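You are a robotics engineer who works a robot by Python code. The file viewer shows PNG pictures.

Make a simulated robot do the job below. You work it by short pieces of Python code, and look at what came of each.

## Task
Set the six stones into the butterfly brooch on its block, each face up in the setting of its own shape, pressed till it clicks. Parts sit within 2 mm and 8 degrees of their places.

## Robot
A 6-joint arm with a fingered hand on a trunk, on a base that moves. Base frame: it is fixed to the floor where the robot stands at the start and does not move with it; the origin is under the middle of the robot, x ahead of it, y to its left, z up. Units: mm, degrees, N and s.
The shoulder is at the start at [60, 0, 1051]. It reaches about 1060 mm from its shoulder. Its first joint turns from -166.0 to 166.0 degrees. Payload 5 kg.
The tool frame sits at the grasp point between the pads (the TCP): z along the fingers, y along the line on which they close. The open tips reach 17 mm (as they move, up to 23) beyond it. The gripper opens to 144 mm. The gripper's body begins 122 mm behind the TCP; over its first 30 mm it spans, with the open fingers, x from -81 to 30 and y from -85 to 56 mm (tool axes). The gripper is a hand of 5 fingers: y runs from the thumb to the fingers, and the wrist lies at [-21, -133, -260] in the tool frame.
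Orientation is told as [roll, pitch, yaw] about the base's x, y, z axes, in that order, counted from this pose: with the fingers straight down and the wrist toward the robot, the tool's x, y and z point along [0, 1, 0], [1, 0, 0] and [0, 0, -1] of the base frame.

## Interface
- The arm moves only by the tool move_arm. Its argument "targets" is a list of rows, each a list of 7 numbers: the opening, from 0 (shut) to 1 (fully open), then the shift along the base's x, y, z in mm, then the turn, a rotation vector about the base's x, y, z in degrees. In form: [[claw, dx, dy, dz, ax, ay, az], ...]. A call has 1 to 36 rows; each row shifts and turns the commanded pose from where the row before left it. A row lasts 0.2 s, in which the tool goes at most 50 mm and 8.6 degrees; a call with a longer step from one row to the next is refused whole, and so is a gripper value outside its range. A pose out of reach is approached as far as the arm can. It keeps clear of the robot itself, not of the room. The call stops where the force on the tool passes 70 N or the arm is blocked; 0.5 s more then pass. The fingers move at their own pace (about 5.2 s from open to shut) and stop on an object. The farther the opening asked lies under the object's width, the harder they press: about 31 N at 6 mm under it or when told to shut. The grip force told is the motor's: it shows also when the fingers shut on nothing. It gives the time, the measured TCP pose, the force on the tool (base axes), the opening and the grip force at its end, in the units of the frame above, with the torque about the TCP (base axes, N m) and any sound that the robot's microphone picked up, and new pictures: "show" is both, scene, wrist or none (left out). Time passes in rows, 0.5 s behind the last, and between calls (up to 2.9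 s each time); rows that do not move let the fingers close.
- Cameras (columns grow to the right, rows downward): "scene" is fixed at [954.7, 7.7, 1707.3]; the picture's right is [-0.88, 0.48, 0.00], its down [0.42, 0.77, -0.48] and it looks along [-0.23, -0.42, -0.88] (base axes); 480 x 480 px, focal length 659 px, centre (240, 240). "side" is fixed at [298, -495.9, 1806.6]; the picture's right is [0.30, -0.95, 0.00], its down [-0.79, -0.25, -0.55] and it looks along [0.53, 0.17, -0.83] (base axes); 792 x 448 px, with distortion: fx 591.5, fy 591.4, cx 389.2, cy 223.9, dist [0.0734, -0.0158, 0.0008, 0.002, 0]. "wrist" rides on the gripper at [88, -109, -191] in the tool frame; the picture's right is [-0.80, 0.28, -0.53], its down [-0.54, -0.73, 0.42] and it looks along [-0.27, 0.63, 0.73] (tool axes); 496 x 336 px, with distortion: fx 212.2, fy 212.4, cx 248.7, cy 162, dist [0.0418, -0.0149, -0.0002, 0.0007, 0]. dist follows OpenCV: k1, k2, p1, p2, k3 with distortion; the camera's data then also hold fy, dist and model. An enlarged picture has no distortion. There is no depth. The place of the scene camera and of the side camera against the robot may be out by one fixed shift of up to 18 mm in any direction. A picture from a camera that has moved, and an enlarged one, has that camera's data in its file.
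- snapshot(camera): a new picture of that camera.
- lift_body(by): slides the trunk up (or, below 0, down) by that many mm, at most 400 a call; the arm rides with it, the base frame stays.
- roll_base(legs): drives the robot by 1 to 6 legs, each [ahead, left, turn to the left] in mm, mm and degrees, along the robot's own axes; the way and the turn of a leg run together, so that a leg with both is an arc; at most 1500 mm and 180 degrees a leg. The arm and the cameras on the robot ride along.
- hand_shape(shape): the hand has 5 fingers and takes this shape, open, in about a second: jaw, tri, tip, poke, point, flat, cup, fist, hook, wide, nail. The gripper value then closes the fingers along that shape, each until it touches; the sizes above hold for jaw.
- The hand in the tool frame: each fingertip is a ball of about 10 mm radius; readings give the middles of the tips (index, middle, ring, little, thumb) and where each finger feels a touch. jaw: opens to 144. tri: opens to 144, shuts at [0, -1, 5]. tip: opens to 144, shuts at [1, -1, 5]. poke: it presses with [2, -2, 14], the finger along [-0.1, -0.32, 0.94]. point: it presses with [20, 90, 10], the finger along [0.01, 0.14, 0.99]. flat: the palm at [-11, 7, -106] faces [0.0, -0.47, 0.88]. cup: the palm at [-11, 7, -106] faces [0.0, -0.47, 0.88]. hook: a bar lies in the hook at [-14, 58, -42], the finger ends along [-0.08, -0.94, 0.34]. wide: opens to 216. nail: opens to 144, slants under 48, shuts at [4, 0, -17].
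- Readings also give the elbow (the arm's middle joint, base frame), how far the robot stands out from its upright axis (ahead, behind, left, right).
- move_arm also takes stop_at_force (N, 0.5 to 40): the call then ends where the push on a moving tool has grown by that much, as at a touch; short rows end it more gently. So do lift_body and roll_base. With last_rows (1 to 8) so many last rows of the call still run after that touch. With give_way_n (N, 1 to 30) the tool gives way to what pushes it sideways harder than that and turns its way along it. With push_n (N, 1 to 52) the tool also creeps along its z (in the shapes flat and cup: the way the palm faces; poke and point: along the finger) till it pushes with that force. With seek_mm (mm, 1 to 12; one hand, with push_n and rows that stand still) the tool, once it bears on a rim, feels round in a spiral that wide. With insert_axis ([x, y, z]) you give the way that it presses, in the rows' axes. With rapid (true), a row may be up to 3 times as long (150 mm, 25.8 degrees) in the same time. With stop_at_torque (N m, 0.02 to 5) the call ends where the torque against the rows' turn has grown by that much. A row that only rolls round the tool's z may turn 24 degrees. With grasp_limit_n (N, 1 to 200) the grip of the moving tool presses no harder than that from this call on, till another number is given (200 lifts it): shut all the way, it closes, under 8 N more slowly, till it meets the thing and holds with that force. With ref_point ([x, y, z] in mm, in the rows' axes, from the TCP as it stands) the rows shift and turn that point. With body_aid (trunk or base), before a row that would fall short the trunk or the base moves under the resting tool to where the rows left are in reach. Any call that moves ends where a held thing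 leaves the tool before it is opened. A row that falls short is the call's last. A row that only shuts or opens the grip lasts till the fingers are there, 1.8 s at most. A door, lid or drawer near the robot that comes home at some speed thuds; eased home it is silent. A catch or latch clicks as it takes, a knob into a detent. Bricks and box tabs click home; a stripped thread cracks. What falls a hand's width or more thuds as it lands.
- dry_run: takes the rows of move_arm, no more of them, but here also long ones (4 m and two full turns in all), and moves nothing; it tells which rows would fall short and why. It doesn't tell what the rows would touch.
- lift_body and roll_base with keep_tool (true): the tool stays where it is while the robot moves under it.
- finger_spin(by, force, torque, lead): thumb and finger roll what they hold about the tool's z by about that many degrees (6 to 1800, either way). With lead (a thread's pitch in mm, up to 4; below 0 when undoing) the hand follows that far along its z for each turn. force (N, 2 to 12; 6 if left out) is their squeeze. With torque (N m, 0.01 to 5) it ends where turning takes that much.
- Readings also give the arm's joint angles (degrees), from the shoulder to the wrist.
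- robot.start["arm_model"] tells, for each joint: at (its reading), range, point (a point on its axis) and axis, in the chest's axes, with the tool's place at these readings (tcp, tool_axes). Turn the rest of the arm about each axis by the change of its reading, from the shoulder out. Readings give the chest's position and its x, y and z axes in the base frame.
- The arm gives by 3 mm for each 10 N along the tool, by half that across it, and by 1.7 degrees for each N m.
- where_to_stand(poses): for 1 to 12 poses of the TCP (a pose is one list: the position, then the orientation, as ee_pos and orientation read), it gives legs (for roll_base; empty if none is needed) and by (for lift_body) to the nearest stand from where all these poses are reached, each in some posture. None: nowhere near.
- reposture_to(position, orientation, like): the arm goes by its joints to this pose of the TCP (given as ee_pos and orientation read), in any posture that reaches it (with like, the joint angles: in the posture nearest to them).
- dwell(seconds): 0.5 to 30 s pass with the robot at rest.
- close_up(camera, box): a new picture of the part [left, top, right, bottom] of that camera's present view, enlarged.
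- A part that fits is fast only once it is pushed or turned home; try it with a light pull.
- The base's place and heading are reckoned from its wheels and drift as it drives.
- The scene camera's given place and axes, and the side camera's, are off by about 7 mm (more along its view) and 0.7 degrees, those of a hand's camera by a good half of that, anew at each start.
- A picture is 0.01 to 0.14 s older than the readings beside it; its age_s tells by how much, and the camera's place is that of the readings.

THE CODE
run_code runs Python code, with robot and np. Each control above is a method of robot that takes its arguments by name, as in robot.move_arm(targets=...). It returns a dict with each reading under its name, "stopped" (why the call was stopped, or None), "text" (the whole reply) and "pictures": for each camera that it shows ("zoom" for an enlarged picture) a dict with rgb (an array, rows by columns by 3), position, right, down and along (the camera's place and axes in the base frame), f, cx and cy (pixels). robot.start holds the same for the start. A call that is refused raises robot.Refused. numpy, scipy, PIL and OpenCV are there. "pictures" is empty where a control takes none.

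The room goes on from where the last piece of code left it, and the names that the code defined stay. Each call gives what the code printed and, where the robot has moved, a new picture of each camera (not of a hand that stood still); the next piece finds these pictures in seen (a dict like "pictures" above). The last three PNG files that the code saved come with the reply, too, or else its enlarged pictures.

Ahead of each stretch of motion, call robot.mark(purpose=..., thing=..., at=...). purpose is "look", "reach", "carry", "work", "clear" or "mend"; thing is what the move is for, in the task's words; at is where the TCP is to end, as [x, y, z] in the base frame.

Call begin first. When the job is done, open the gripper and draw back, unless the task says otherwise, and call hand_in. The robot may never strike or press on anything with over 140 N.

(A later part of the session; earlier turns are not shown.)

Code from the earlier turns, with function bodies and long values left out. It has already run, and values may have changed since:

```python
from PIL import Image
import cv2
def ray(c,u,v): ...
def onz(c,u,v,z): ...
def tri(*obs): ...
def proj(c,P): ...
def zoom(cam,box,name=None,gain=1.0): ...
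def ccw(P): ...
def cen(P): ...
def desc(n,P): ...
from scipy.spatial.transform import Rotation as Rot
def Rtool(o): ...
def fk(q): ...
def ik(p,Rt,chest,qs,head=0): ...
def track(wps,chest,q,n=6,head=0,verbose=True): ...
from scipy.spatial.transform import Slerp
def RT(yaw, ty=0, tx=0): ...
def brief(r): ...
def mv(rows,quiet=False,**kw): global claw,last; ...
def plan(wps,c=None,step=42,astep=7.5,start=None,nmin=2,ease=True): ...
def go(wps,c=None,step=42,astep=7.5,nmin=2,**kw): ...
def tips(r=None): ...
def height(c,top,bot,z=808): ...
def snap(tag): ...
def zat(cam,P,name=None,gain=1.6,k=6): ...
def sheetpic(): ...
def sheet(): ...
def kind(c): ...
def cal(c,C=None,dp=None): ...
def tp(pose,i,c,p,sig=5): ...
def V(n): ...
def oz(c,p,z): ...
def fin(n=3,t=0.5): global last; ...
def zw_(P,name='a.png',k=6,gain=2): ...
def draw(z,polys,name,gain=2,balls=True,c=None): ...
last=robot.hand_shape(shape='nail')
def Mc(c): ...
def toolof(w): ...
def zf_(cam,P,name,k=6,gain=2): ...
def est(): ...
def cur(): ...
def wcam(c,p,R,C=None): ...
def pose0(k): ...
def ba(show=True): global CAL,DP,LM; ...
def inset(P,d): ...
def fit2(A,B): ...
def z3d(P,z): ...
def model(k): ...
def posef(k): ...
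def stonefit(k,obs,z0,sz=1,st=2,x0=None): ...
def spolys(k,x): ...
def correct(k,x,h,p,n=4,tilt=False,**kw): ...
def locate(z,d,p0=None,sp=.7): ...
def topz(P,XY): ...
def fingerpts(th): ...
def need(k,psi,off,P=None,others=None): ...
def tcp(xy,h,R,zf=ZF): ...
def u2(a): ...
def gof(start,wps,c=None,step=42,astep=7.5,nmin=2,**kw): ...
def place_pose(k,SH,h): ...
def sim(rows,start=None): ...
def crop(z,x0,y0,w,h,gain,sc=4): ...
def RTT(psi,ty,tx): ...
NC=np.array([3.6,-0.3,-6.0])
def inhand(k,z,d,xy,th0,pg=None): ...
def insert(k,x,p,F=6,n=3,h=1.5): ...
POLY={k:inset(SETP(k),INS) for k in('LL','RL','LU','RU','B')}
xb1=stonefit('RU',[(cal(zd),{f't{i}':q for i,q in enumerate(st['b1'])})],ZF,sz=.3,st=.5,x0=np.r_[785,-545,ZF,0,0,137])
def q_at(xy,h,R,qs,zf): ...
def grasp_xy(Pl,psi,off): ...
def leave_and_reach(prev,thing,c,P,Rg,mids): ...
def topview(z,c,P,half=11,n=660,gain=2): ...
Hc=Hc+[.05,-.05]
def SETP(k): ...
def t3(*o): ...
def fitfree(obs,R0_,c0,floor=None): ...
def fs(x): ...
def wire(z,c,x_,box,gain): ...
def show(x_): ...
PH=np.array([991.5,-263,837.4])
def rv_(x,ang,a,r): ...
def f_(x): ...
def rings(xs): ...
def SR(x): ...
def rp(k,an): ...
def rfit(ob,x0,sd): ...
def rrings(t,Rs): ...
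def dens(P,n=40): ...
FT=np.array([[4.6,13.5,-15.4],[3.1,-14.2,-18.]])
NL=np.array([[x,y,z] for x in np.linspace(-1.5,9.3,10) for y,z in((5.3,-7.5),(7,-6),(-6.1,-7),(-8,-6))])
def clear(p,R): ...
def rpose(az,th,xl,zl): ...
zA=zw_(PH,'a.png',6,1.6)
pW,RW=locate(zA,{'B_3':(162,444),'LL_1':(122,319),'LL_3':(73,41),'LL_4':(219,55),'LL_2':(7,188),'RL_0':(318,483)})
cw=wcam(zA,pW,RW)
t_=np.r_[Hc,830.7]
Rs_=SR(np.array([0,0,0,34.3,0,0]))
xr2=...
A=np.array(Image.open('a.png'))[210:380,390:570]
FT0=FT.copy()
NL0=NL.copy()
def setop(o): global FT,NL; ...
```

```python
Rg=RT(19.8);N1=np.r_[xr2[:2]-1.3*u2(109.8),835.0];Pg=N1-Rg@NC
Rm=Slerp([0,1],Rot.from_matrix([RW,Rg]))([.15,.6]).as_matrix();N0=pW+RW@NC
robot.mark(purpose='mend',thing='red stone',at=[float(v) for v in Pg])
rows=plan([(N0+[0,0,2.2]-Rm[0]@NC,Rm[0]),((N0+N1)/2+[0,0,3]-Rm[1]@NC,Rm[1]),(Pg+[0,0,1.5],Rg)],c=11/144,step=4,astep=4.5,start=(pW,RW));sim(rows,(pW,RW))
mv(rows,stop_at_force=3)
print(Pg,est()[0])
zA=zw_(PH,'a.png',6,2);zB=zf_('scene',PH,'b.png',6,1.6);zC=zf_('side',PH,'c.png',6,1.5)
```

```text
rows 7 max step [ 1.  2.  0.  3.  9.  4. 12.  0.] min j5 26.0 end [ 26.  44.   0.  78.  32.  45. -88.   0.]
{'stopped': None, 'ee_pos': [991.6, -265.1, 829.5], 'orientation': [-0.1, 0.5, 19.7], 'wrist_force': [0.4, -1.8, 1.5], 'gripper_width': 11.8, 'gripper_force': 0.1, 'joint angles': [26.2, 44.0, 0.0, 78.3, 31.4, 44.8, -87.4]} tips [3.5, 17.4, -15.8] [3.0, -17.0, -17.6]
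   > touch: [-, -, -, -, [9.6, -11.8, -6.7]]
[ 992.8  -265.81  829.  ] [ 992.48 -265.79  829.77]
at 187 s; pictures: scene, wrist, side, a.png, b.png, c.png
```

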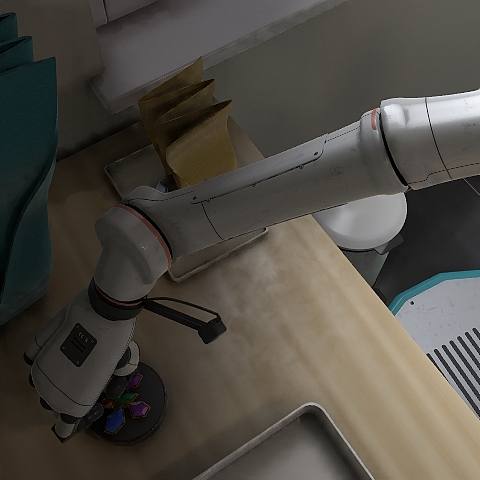

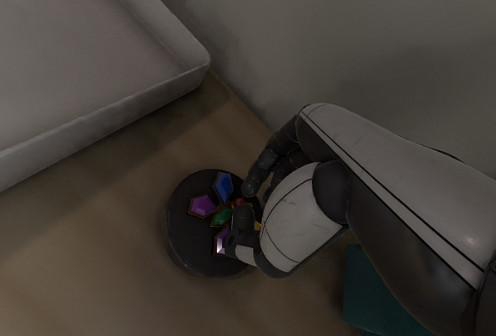

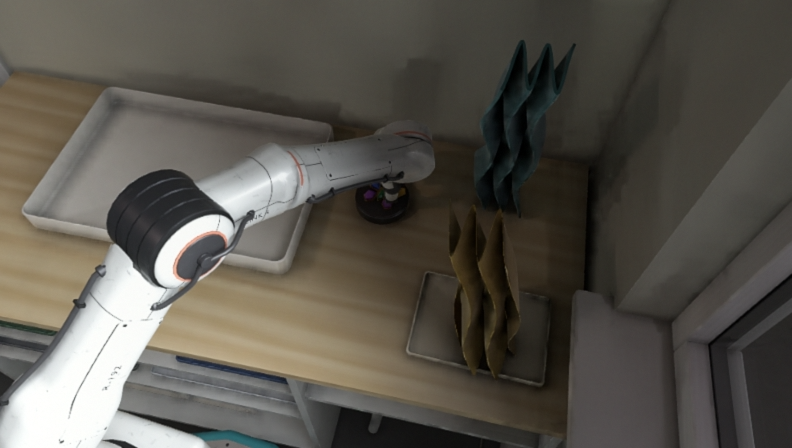

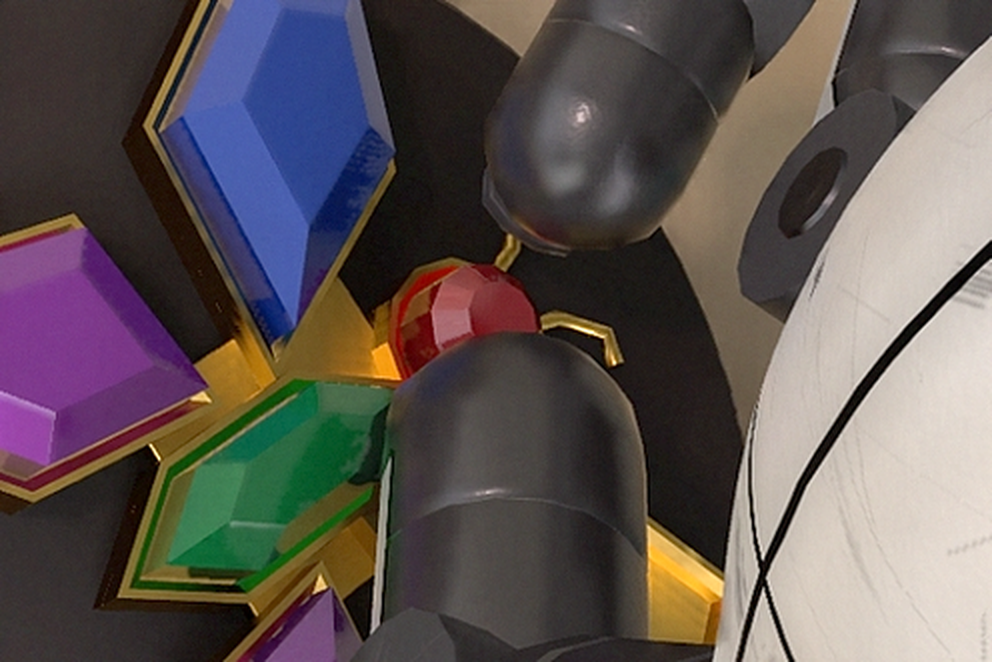

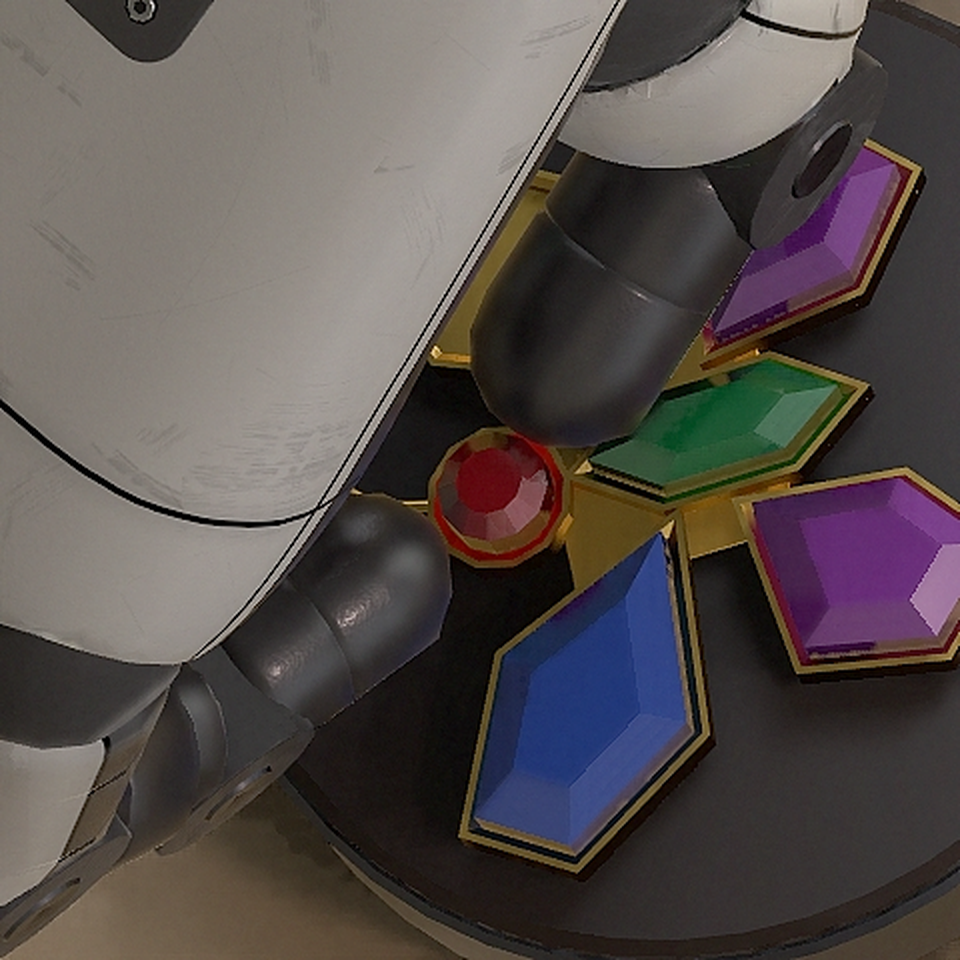

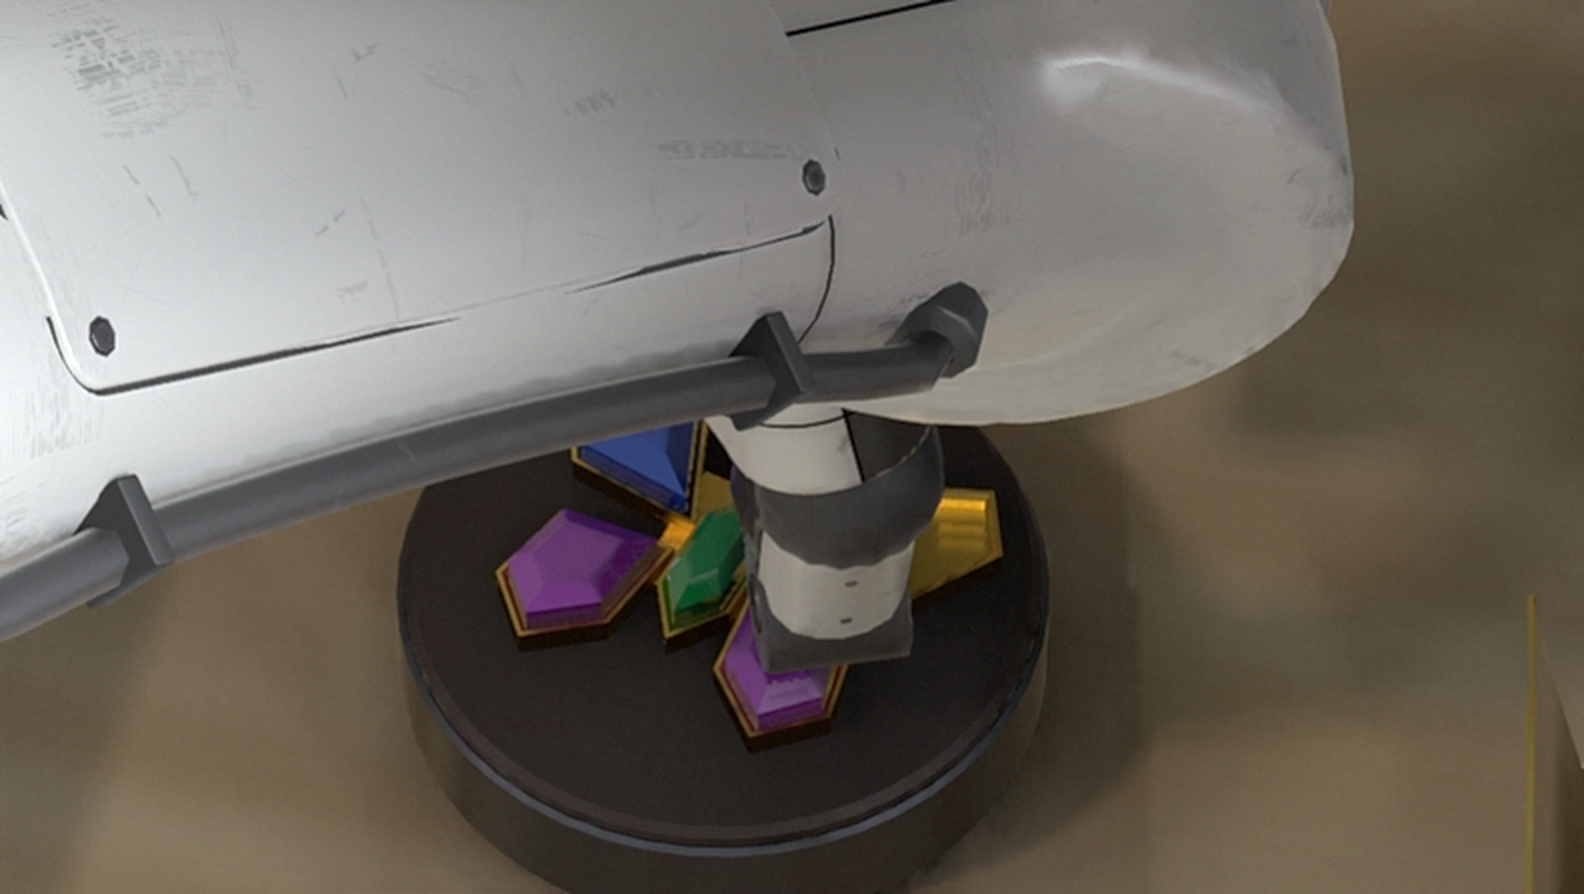

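```python
pW,RW=locate(zA,{'B_3':(118,598),'LL_1':(35,502),'LL_4':(76,213),'LL_0':(213,401),'LU_1':(142,124),'LU_4':(397,164)})
cw=wcam(zA,pW,RW);cs=cal(zB)
N=pW+RW@NC;print('nail centre',N,(N[:2]-Hc)@u2(109.8),(N[:2]-Hc)@u2(19.8))
draw(zA,rrings(xr2[:3],SR(xr2))[1:3]+[SETP('H')],'a.png',c=cw,balls=False,gain=2.5);draw(zB,rrings(xr2[:3],SR(xr2))[1:3]+[SETP('H')],'b.png',balls=False,gain=2.5)
A=np.array(Image.open('a.png'))[230:400,380:560];Image.fromarray(np.hstack([cv2.resize(A,None,fx=4,fy=4,interpolation=cv2.INTER_CUBIC),crop(zA,380,230,180,170,2.5,4)])).save('a.png')
A=np.array(Image.open('b.png'))[410:580,410:590];Image.fromarray(np.hstack([cv2.resize(A,None,fx=4,fy=4,interpolation=cv2.INTER_CUBIC),crop(zB,410,410,180,170,2.5,4)])).save('b.png')
```

```text
tool [ 992.9  -266.03  829.76] shift [ 0.42 -0.24 -0.01 -0.01  0.03 -0.05] res [-1.22 -3.01 -2.22 -1.46 -3.32 -0.75  8.66  1.92  0.47 -0.51 -1.89  4.4 ]
nail centre [ 991.45 -262.7   835.75] -1.3351817847253775 0.383719294524642
at 187 s; pictures: a.png, b.png
```

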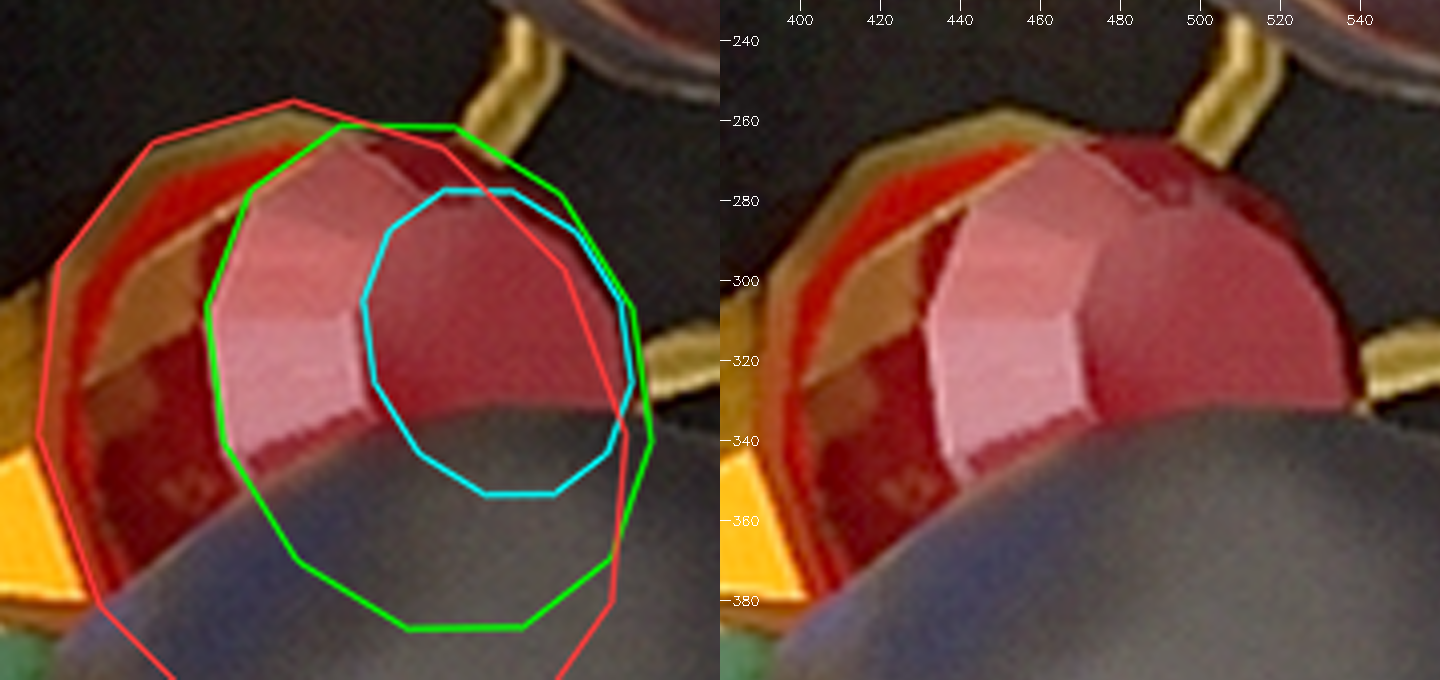

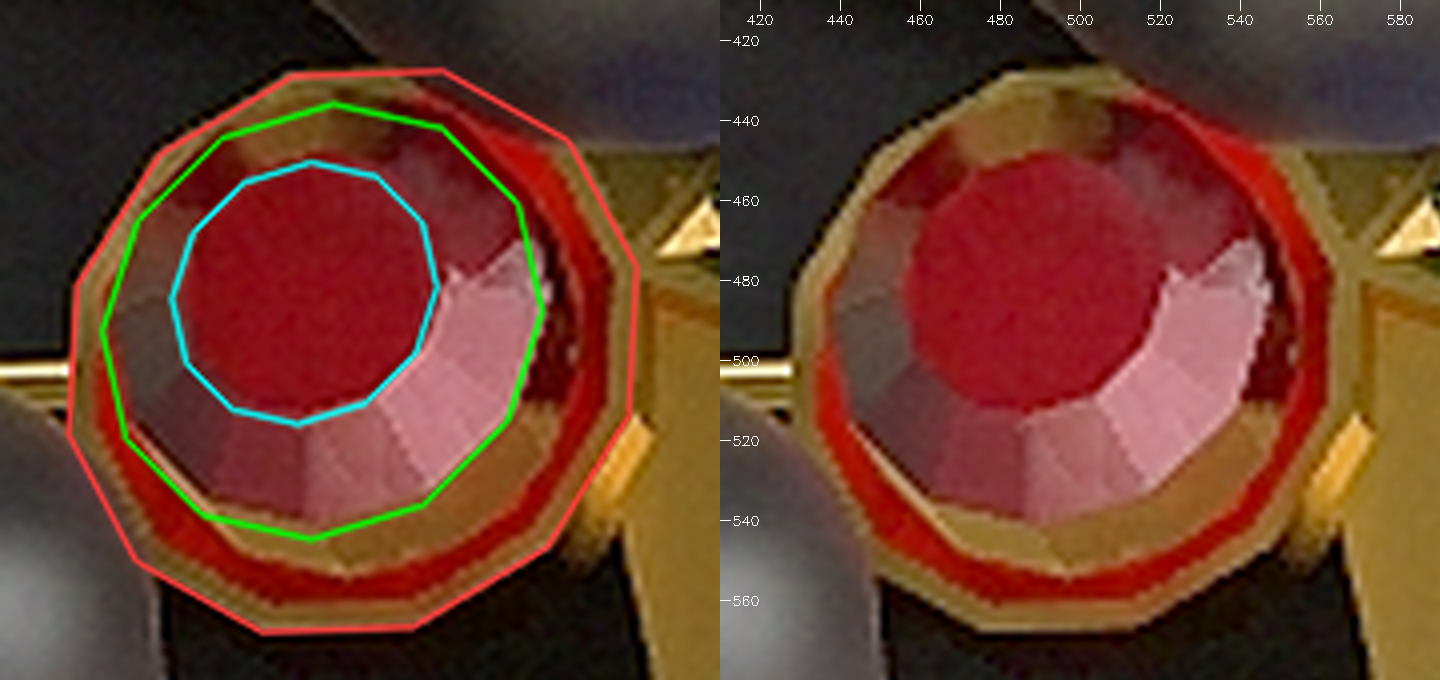

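```python
d=np.r_[-.7*u2(109.8)-.2*u2(19.8),-1.2]
robot.mark(purpose='mend',thing='red stone',at=[float(v) for v in pW+d])
mv([[0,*d,0,0,0]]+[[0]*7]*2,grasp_limit_n=5)
print(est()[0])
if last['gripper_width']>2.5 and last['touch'][0] and last['touch'][4]:
    ref=np.r_[Hc,835]-(pW+d)
    mv([[0,0,0,0,0,0,a] for a in(4,5,3.5,1.8)],ref_point=[float(v) for v in ref])
zA=zw_(PH,'a.png',6,2);zB=zf_('scene',PH,'b.png',6,1.6);zC=zf_('side',PH,'c.png',6,1.5)
```

```text
{'stopped': None, 'ee_pos': [992.3, -266.1, 828.3], 'orientation': [-0.2, 0.4, 19.7], 'wrist_force': [0.4, -0.2, 0.3], 'gripper_width': 3.9, 'gripper_force': 5.3, 'joint angles': [26.3, 44.2, 0.0, 78.2, 31.5, 44.7, -87.5]} tips [5.4, 11.9, -15.9] [2.6, -14.1, -18.2]
   > mean force: [0.48, 0.27, 1.37]
   > touch: [[4.9, 5.0, -6.9], -, -, -, [4.2, -6.7, -6.9]]
[ 992.89 -266.18  827.83]
{'stopped': None, 'ee_pos': [993.9, -266.5, 828.6], 'orientation': [-0.5, 0.4, 34.0], 'wrist_force': [0.5, 1.9, 0.3], 'gripper_width': 3.9, 'gripper_force': 5.4, 'joint angles': [27.5, 49.0, 0.0, 69.6, 26.9, 58.6, -102.0]} tips [5.4, 11.9, -15.9] [2.6, -14.1, -18.2]
   > touch: [[4.9, 5.4, -6.7], -, -, -, [3.4, -6.7, -6.4]]
at 190 s; pictures: scene, wrist, side, a.png, b.png, c.png
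```

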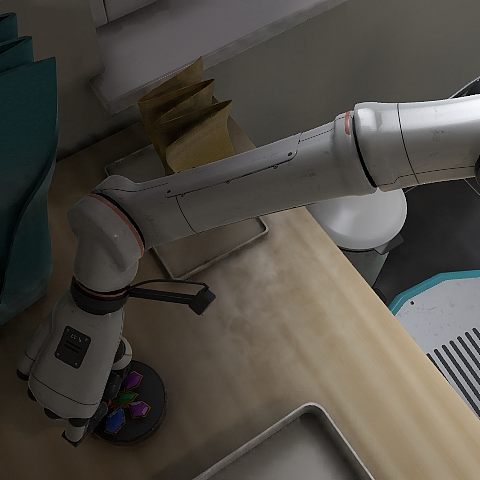

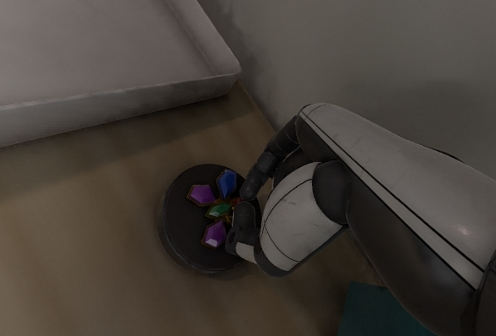

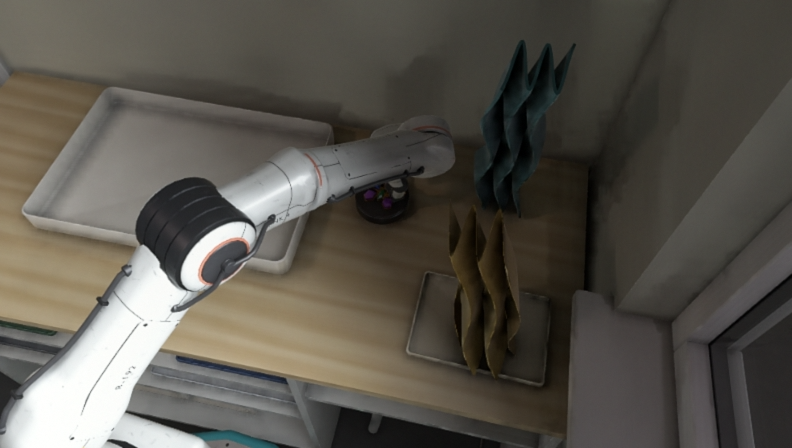

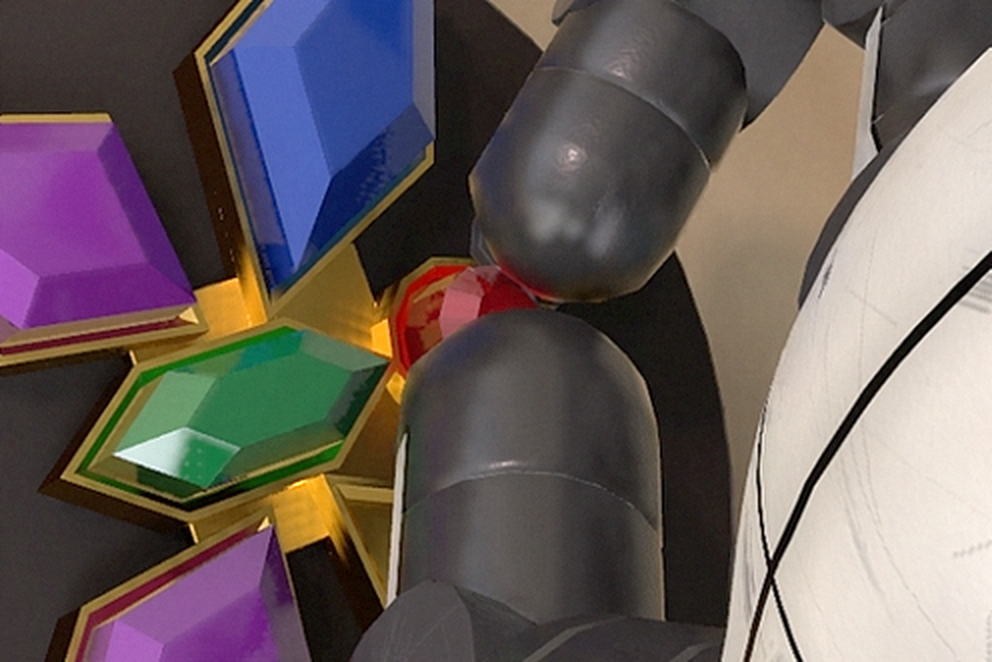

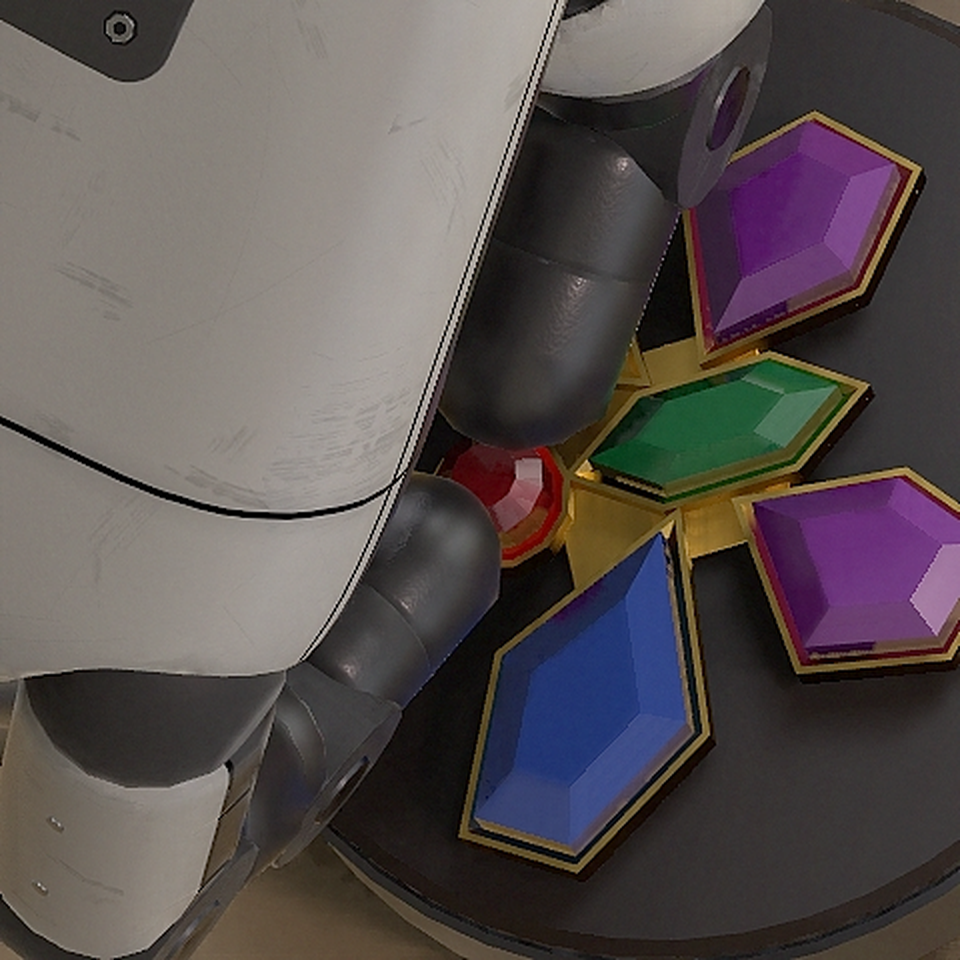

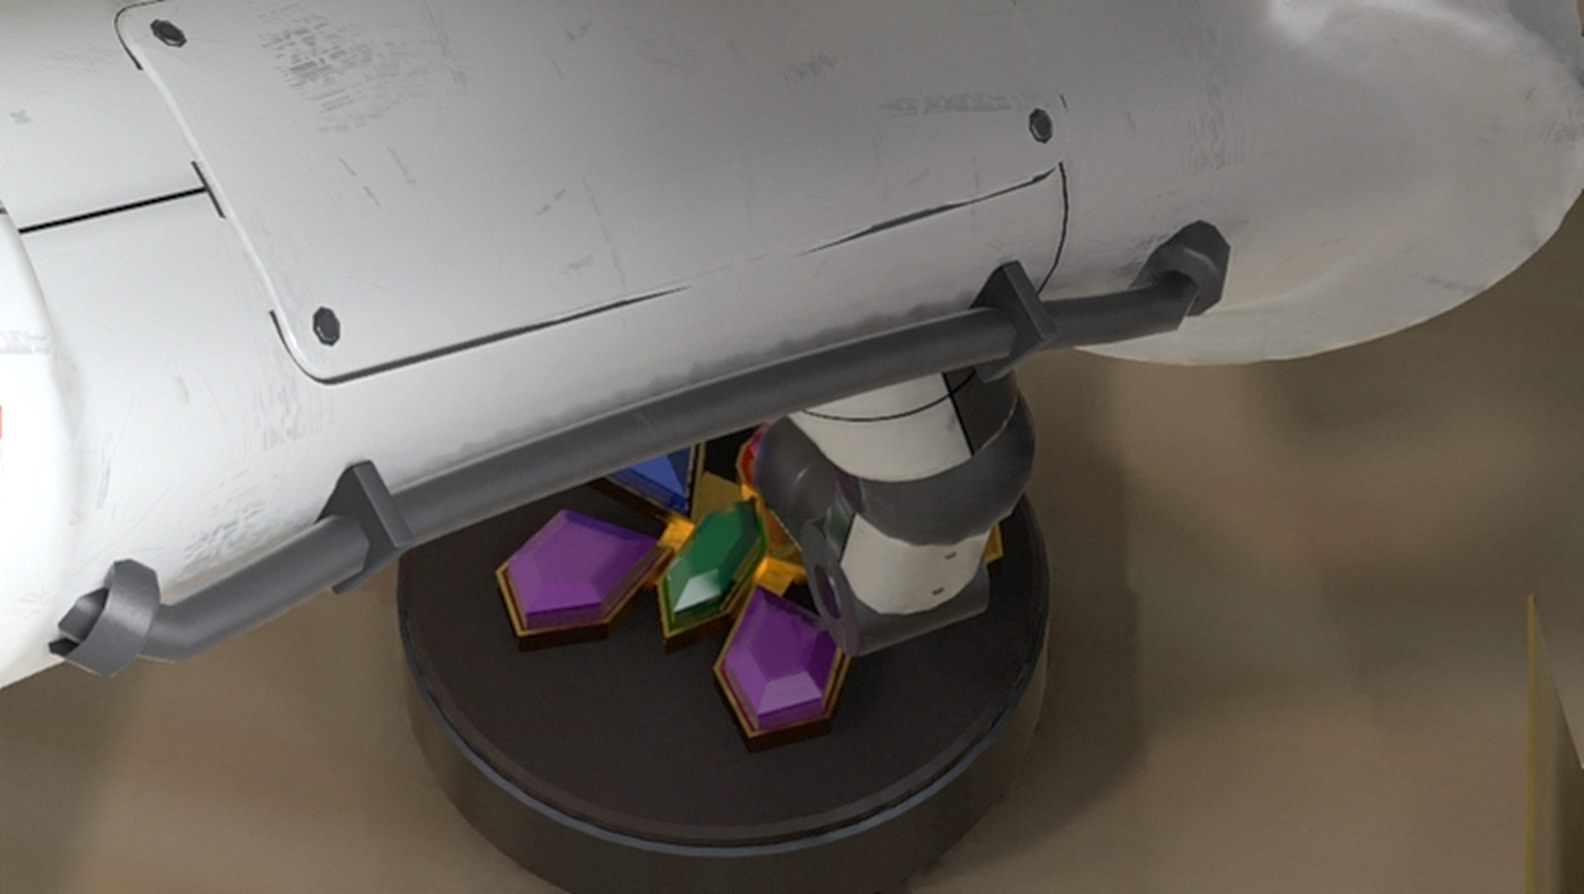

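```python
pW,RW=locate(zA,{'B_3':(61,478),'LL_4':(107,113),'LL_0':(208,329),'LU_1':(194,51),'LU_4':(435,162),'RU_0':(327,478),'RL_0':(269,504)})
cw=wcam(zA,pW,RW);cs=cal(zB)
t_=np.r_[Hc,831.];Rs_=SR(np.array([0,0,0,34.3,0,0]))
draw(zA,rrings(t_,Rs_)[1:3]+[SETP('H')],'a.png',c=cw,balls=False,gain=2.5);draw(zB,rrings(t_,Rs_)[1:3]+[SETP('H')],'b.png',balls=False,gain=2.5)
A=np.array(Image.open('a.png'))[230:400,380:560];Image.fromarray(np.hstack([cv2.resize(A,None,fx=4,fy=4,interpolation=cv2.INTER_CUBIC),crop(zA,380,230,180,170,2.5,4)])).save('a.png')
A=np.array(Image.open('b.png'))[410:580,410:590];Image.fromarray(np.hstack([cv2.resize(A,None,fx=4,fy=4,interpolation=cv2.INTER_CUBIC),crop(zB,410,410,180,170,2.5,4)])).save('b.png')
```

```text
tool [ 994.71 -266.18  828.99] shift [ 0.35  0.48 -0.15 -0.01  0.01 -0.01] res [-1.01 -1.31 -0.11  0.59  0.25 -0.25  0.85  1.54 -1.71 -0.18  0.13 -0.5   1.43 -0.23]
at 190 s; pictures: a.png, b.png
```

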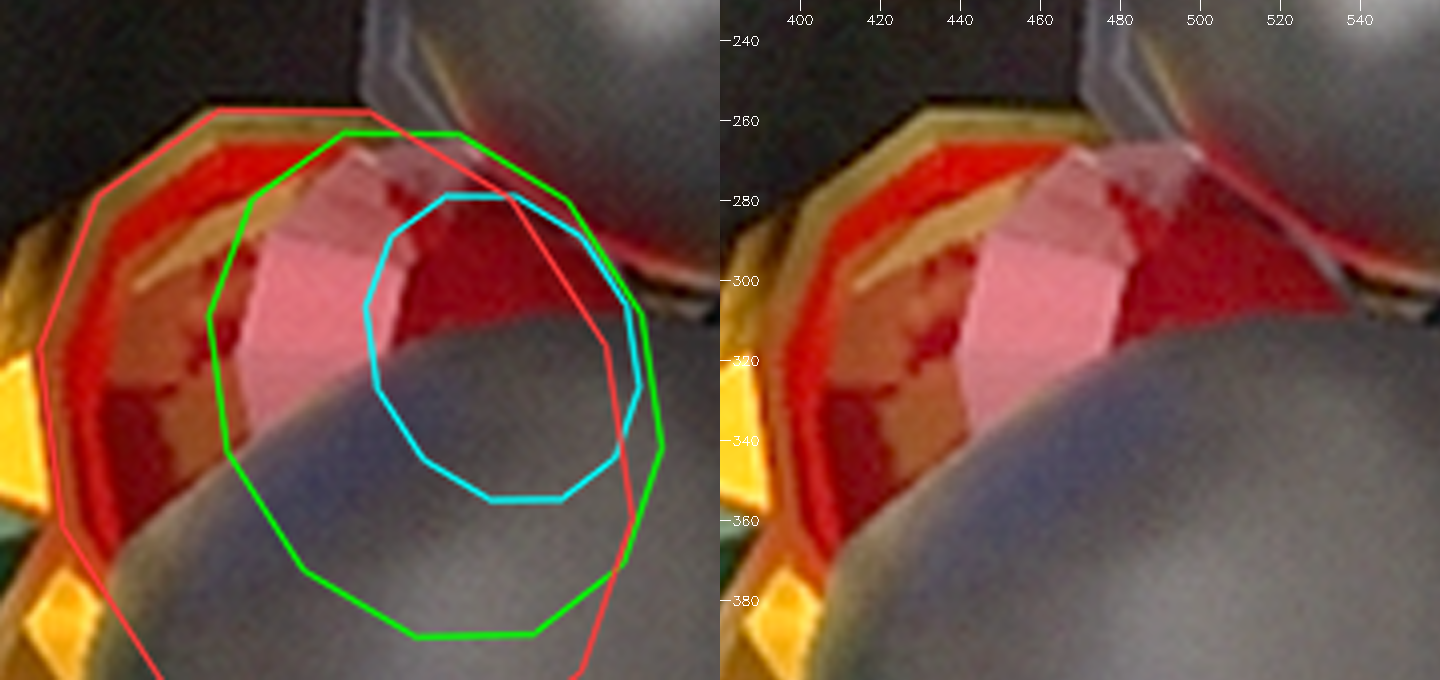

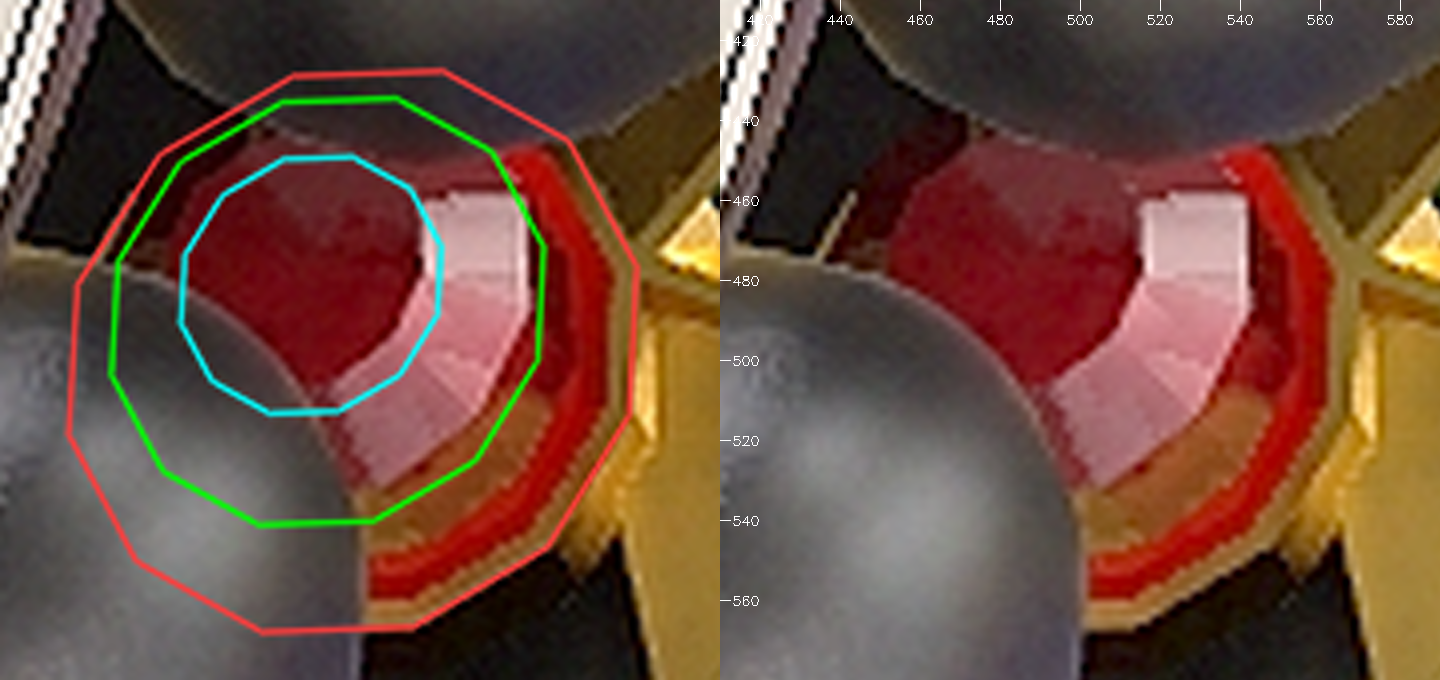

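```python
def assoc(c_,k,pts,t_,Rs_,shift=(0,0)):
    A={an:proj(c_,t_+Rs_@rp(k,an))[0]*2+shift for an in range(15,375,30)}
    return (c_,k,{min(A,key=lambda an:np.linalg.norm(A[an]-q)):q for q in pts})
ob=[assoc(cs,'t',[(542,459),(542,484),(529,513),(505,532)],t_,Rs_,(0,-10)),assoc(cs,'c',[(516,462),(516,480),(508,497),(493,507)],t_,Rs_,(-3,-7)),
    assoc(cw,'t',[(439,319),(446,288),(467,267),(496,265)],t_,Rs_,(5,6)),assoc(cw,'c',[(478,316),(483,297)],t_,Rs_,(6,8))]
xr3=rfit(ob,np.array([*Hc,831,34.3,0,0.,0]),np.array([.6,.6,.6,.01,4,20,4.]))
top=xr3[:3]+SR(xr3)@[0,0,5];print('off at pinch height',top[:2]-Hc,'bottom',xr3[:2]-Hc)
```

```text
stone [ 990.62 -261.99  831.5    34.3     1.57    6.8     0.02] rms 0.77 sd [0.2  0.2  0.16 0.01 1.56 0.84 1.14]
off at pinch height [ 0.06 -0.53] bottom [-0.02 -0.42]
at 190 s; pictures: none, as the robot has not moved
```

```python
robot.mark(purpose='work',thing='red stone',at=[float(v) for v in pW+[-.5,0,-2.5]])
ref=np.r_[xr3[:2],835]-pW
mv([[0,0,.2,-.1,0,0,-3.5],[0,0,.15,-.2,0,0,-2.7]]+[[0,0,0,-.6,0,0,0]]*9,ref_point=[float(v) for v in ref],stop_at_force=9)
print(est()[0])
zA=zw_(PH,'a.png',6,2);zB=zf_('scene',PH,'b.png',6,1.6)
```

```text
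{'stopped': None, 'ee_pos': [993.7, -265.5, 827.3], 'orientation': [-0.4, 0.2, 27.8], 'wrist_force': [-1.6, 0.7, 6.0], 'gripper_width': 4.7, 'gripper_force': 5.0, 'joint angles': [27.1, 46.9, 0.0, 73.7, 29.9, 52.1, -96.5]} tips [5.4, 11.9, -15.9] [3.2, -15.3, -18.4]
   > touch: [[5.3, 3.6, -8.0], -, -, -, [4.0, -6.7, -7.5]]
   > heard: snap
[ 994.21 -265.78  827.51]
at 192 s; pictures: scene, wrist, side, a.png, b.png
```

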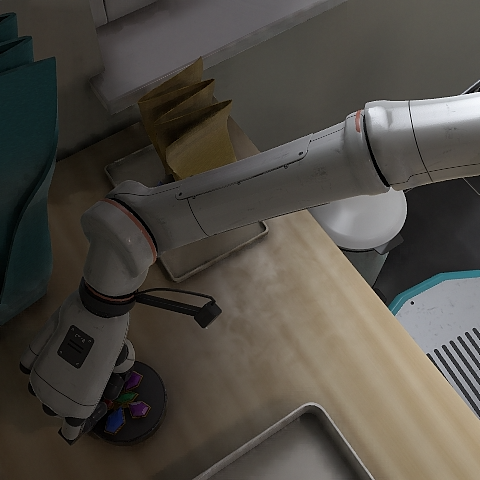

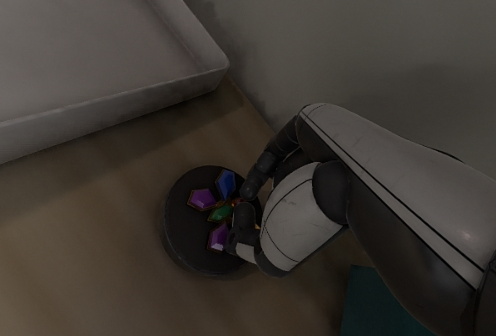

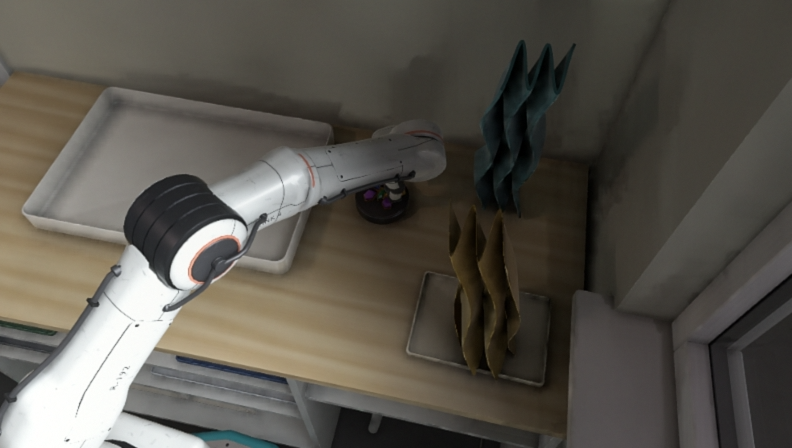

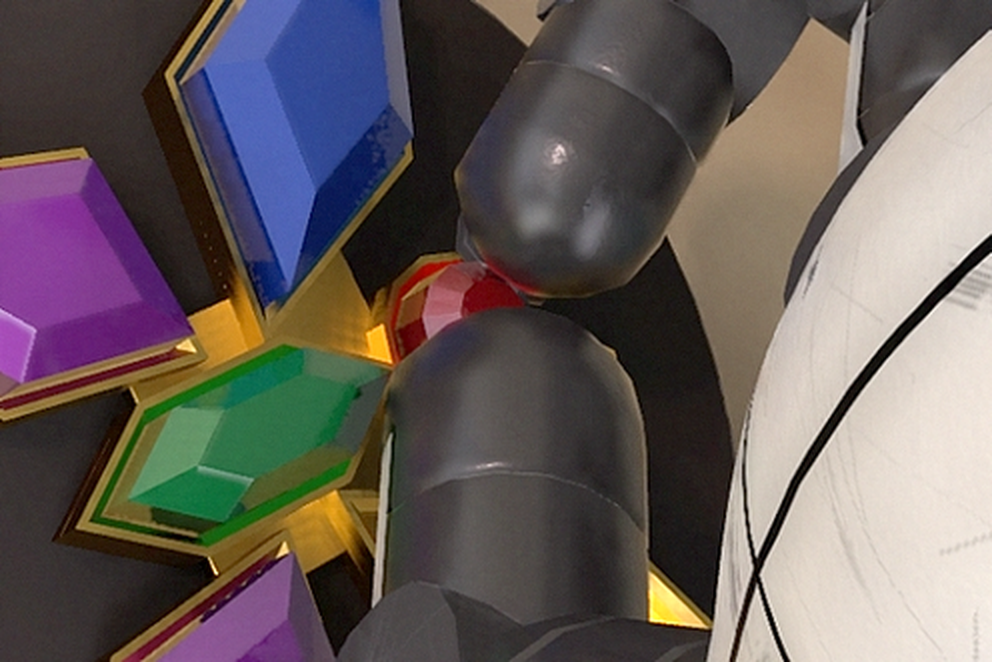

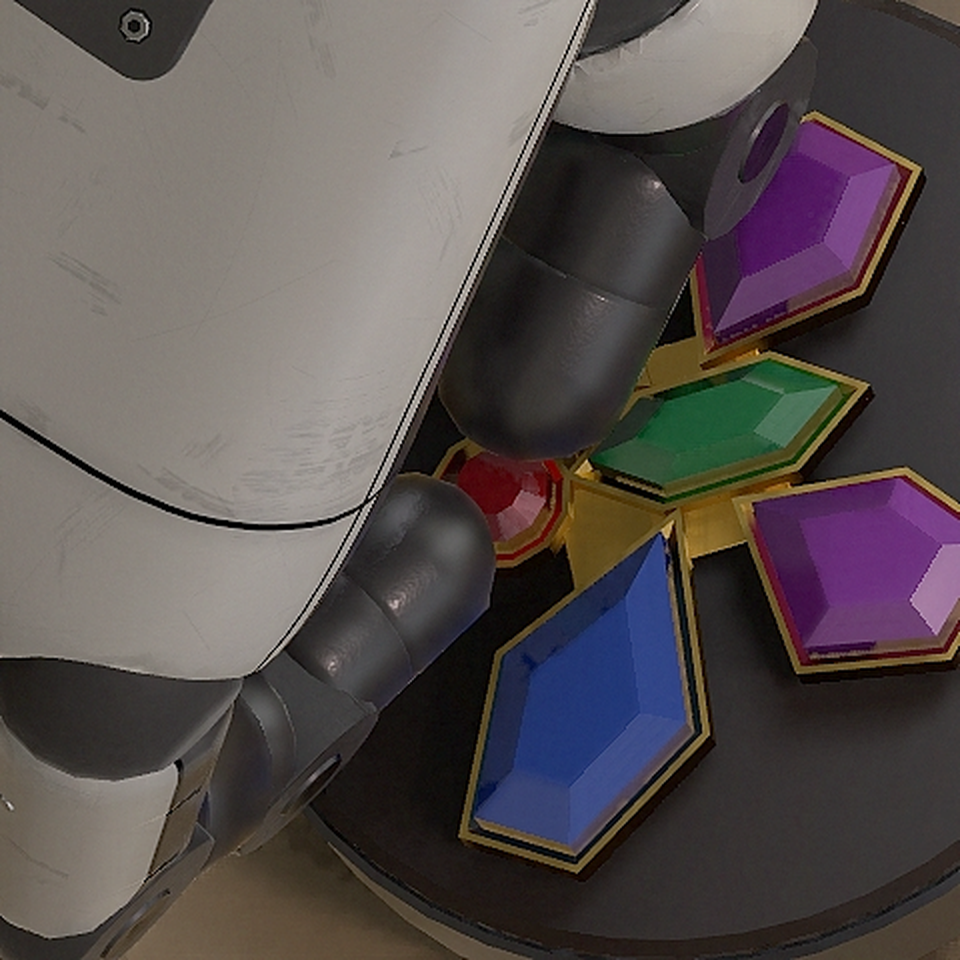

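```python
robot.mark(purpose='work',thing='red stone',at=[994.2,-265.8,830.0])
mv([[0,0,0,2.2,0,0,0]]*3+[[0]*7]*2)
print(est()[0])
zA=zw_(PH,'a.png',6,2);zB=zf_('scene',PH,'b.png',6,1.6)
print(xb1,spolys('RU',xb1)[1].round(1).tolist())
POLY.keys()
```

```text
{'stopped': None, 'ee_pos': [993.8, -265.4, 828.8], 'orientation': [-0.4, 0.3, 27.8], 'wrist_force': [-1.7, -0.5, -1.8], 'gripper_width': 3.2, 'gripper_force': 5.0, 'joint angles': [27.1, 46.7, 0.0, 73.8, 29.7, 52.3, -96.4]} tips [5.4, 11.9, -15.9] [3.4, -14.5, -18.1]
   > mean force: [0.48, 0.41, -2.31]
   > touch: [[4.9, 5.2, -7.7], -, -, -, [3.5, -6.7, -6.2]]
[ 994.25 -265.46  828.44]
[ 784.57 -543.32  805.31   -0.19   -0.02  137.23] [[779.3, -562.0, 810.8], [794.8, -548.2, 810.7], [793.0, -530.7, 810.7], [782.6, -527.2, 810.7], [774.1, -542.4, 810.7]]
at 193 s; pictures: scene, wrist, side, a.png, b.png
```

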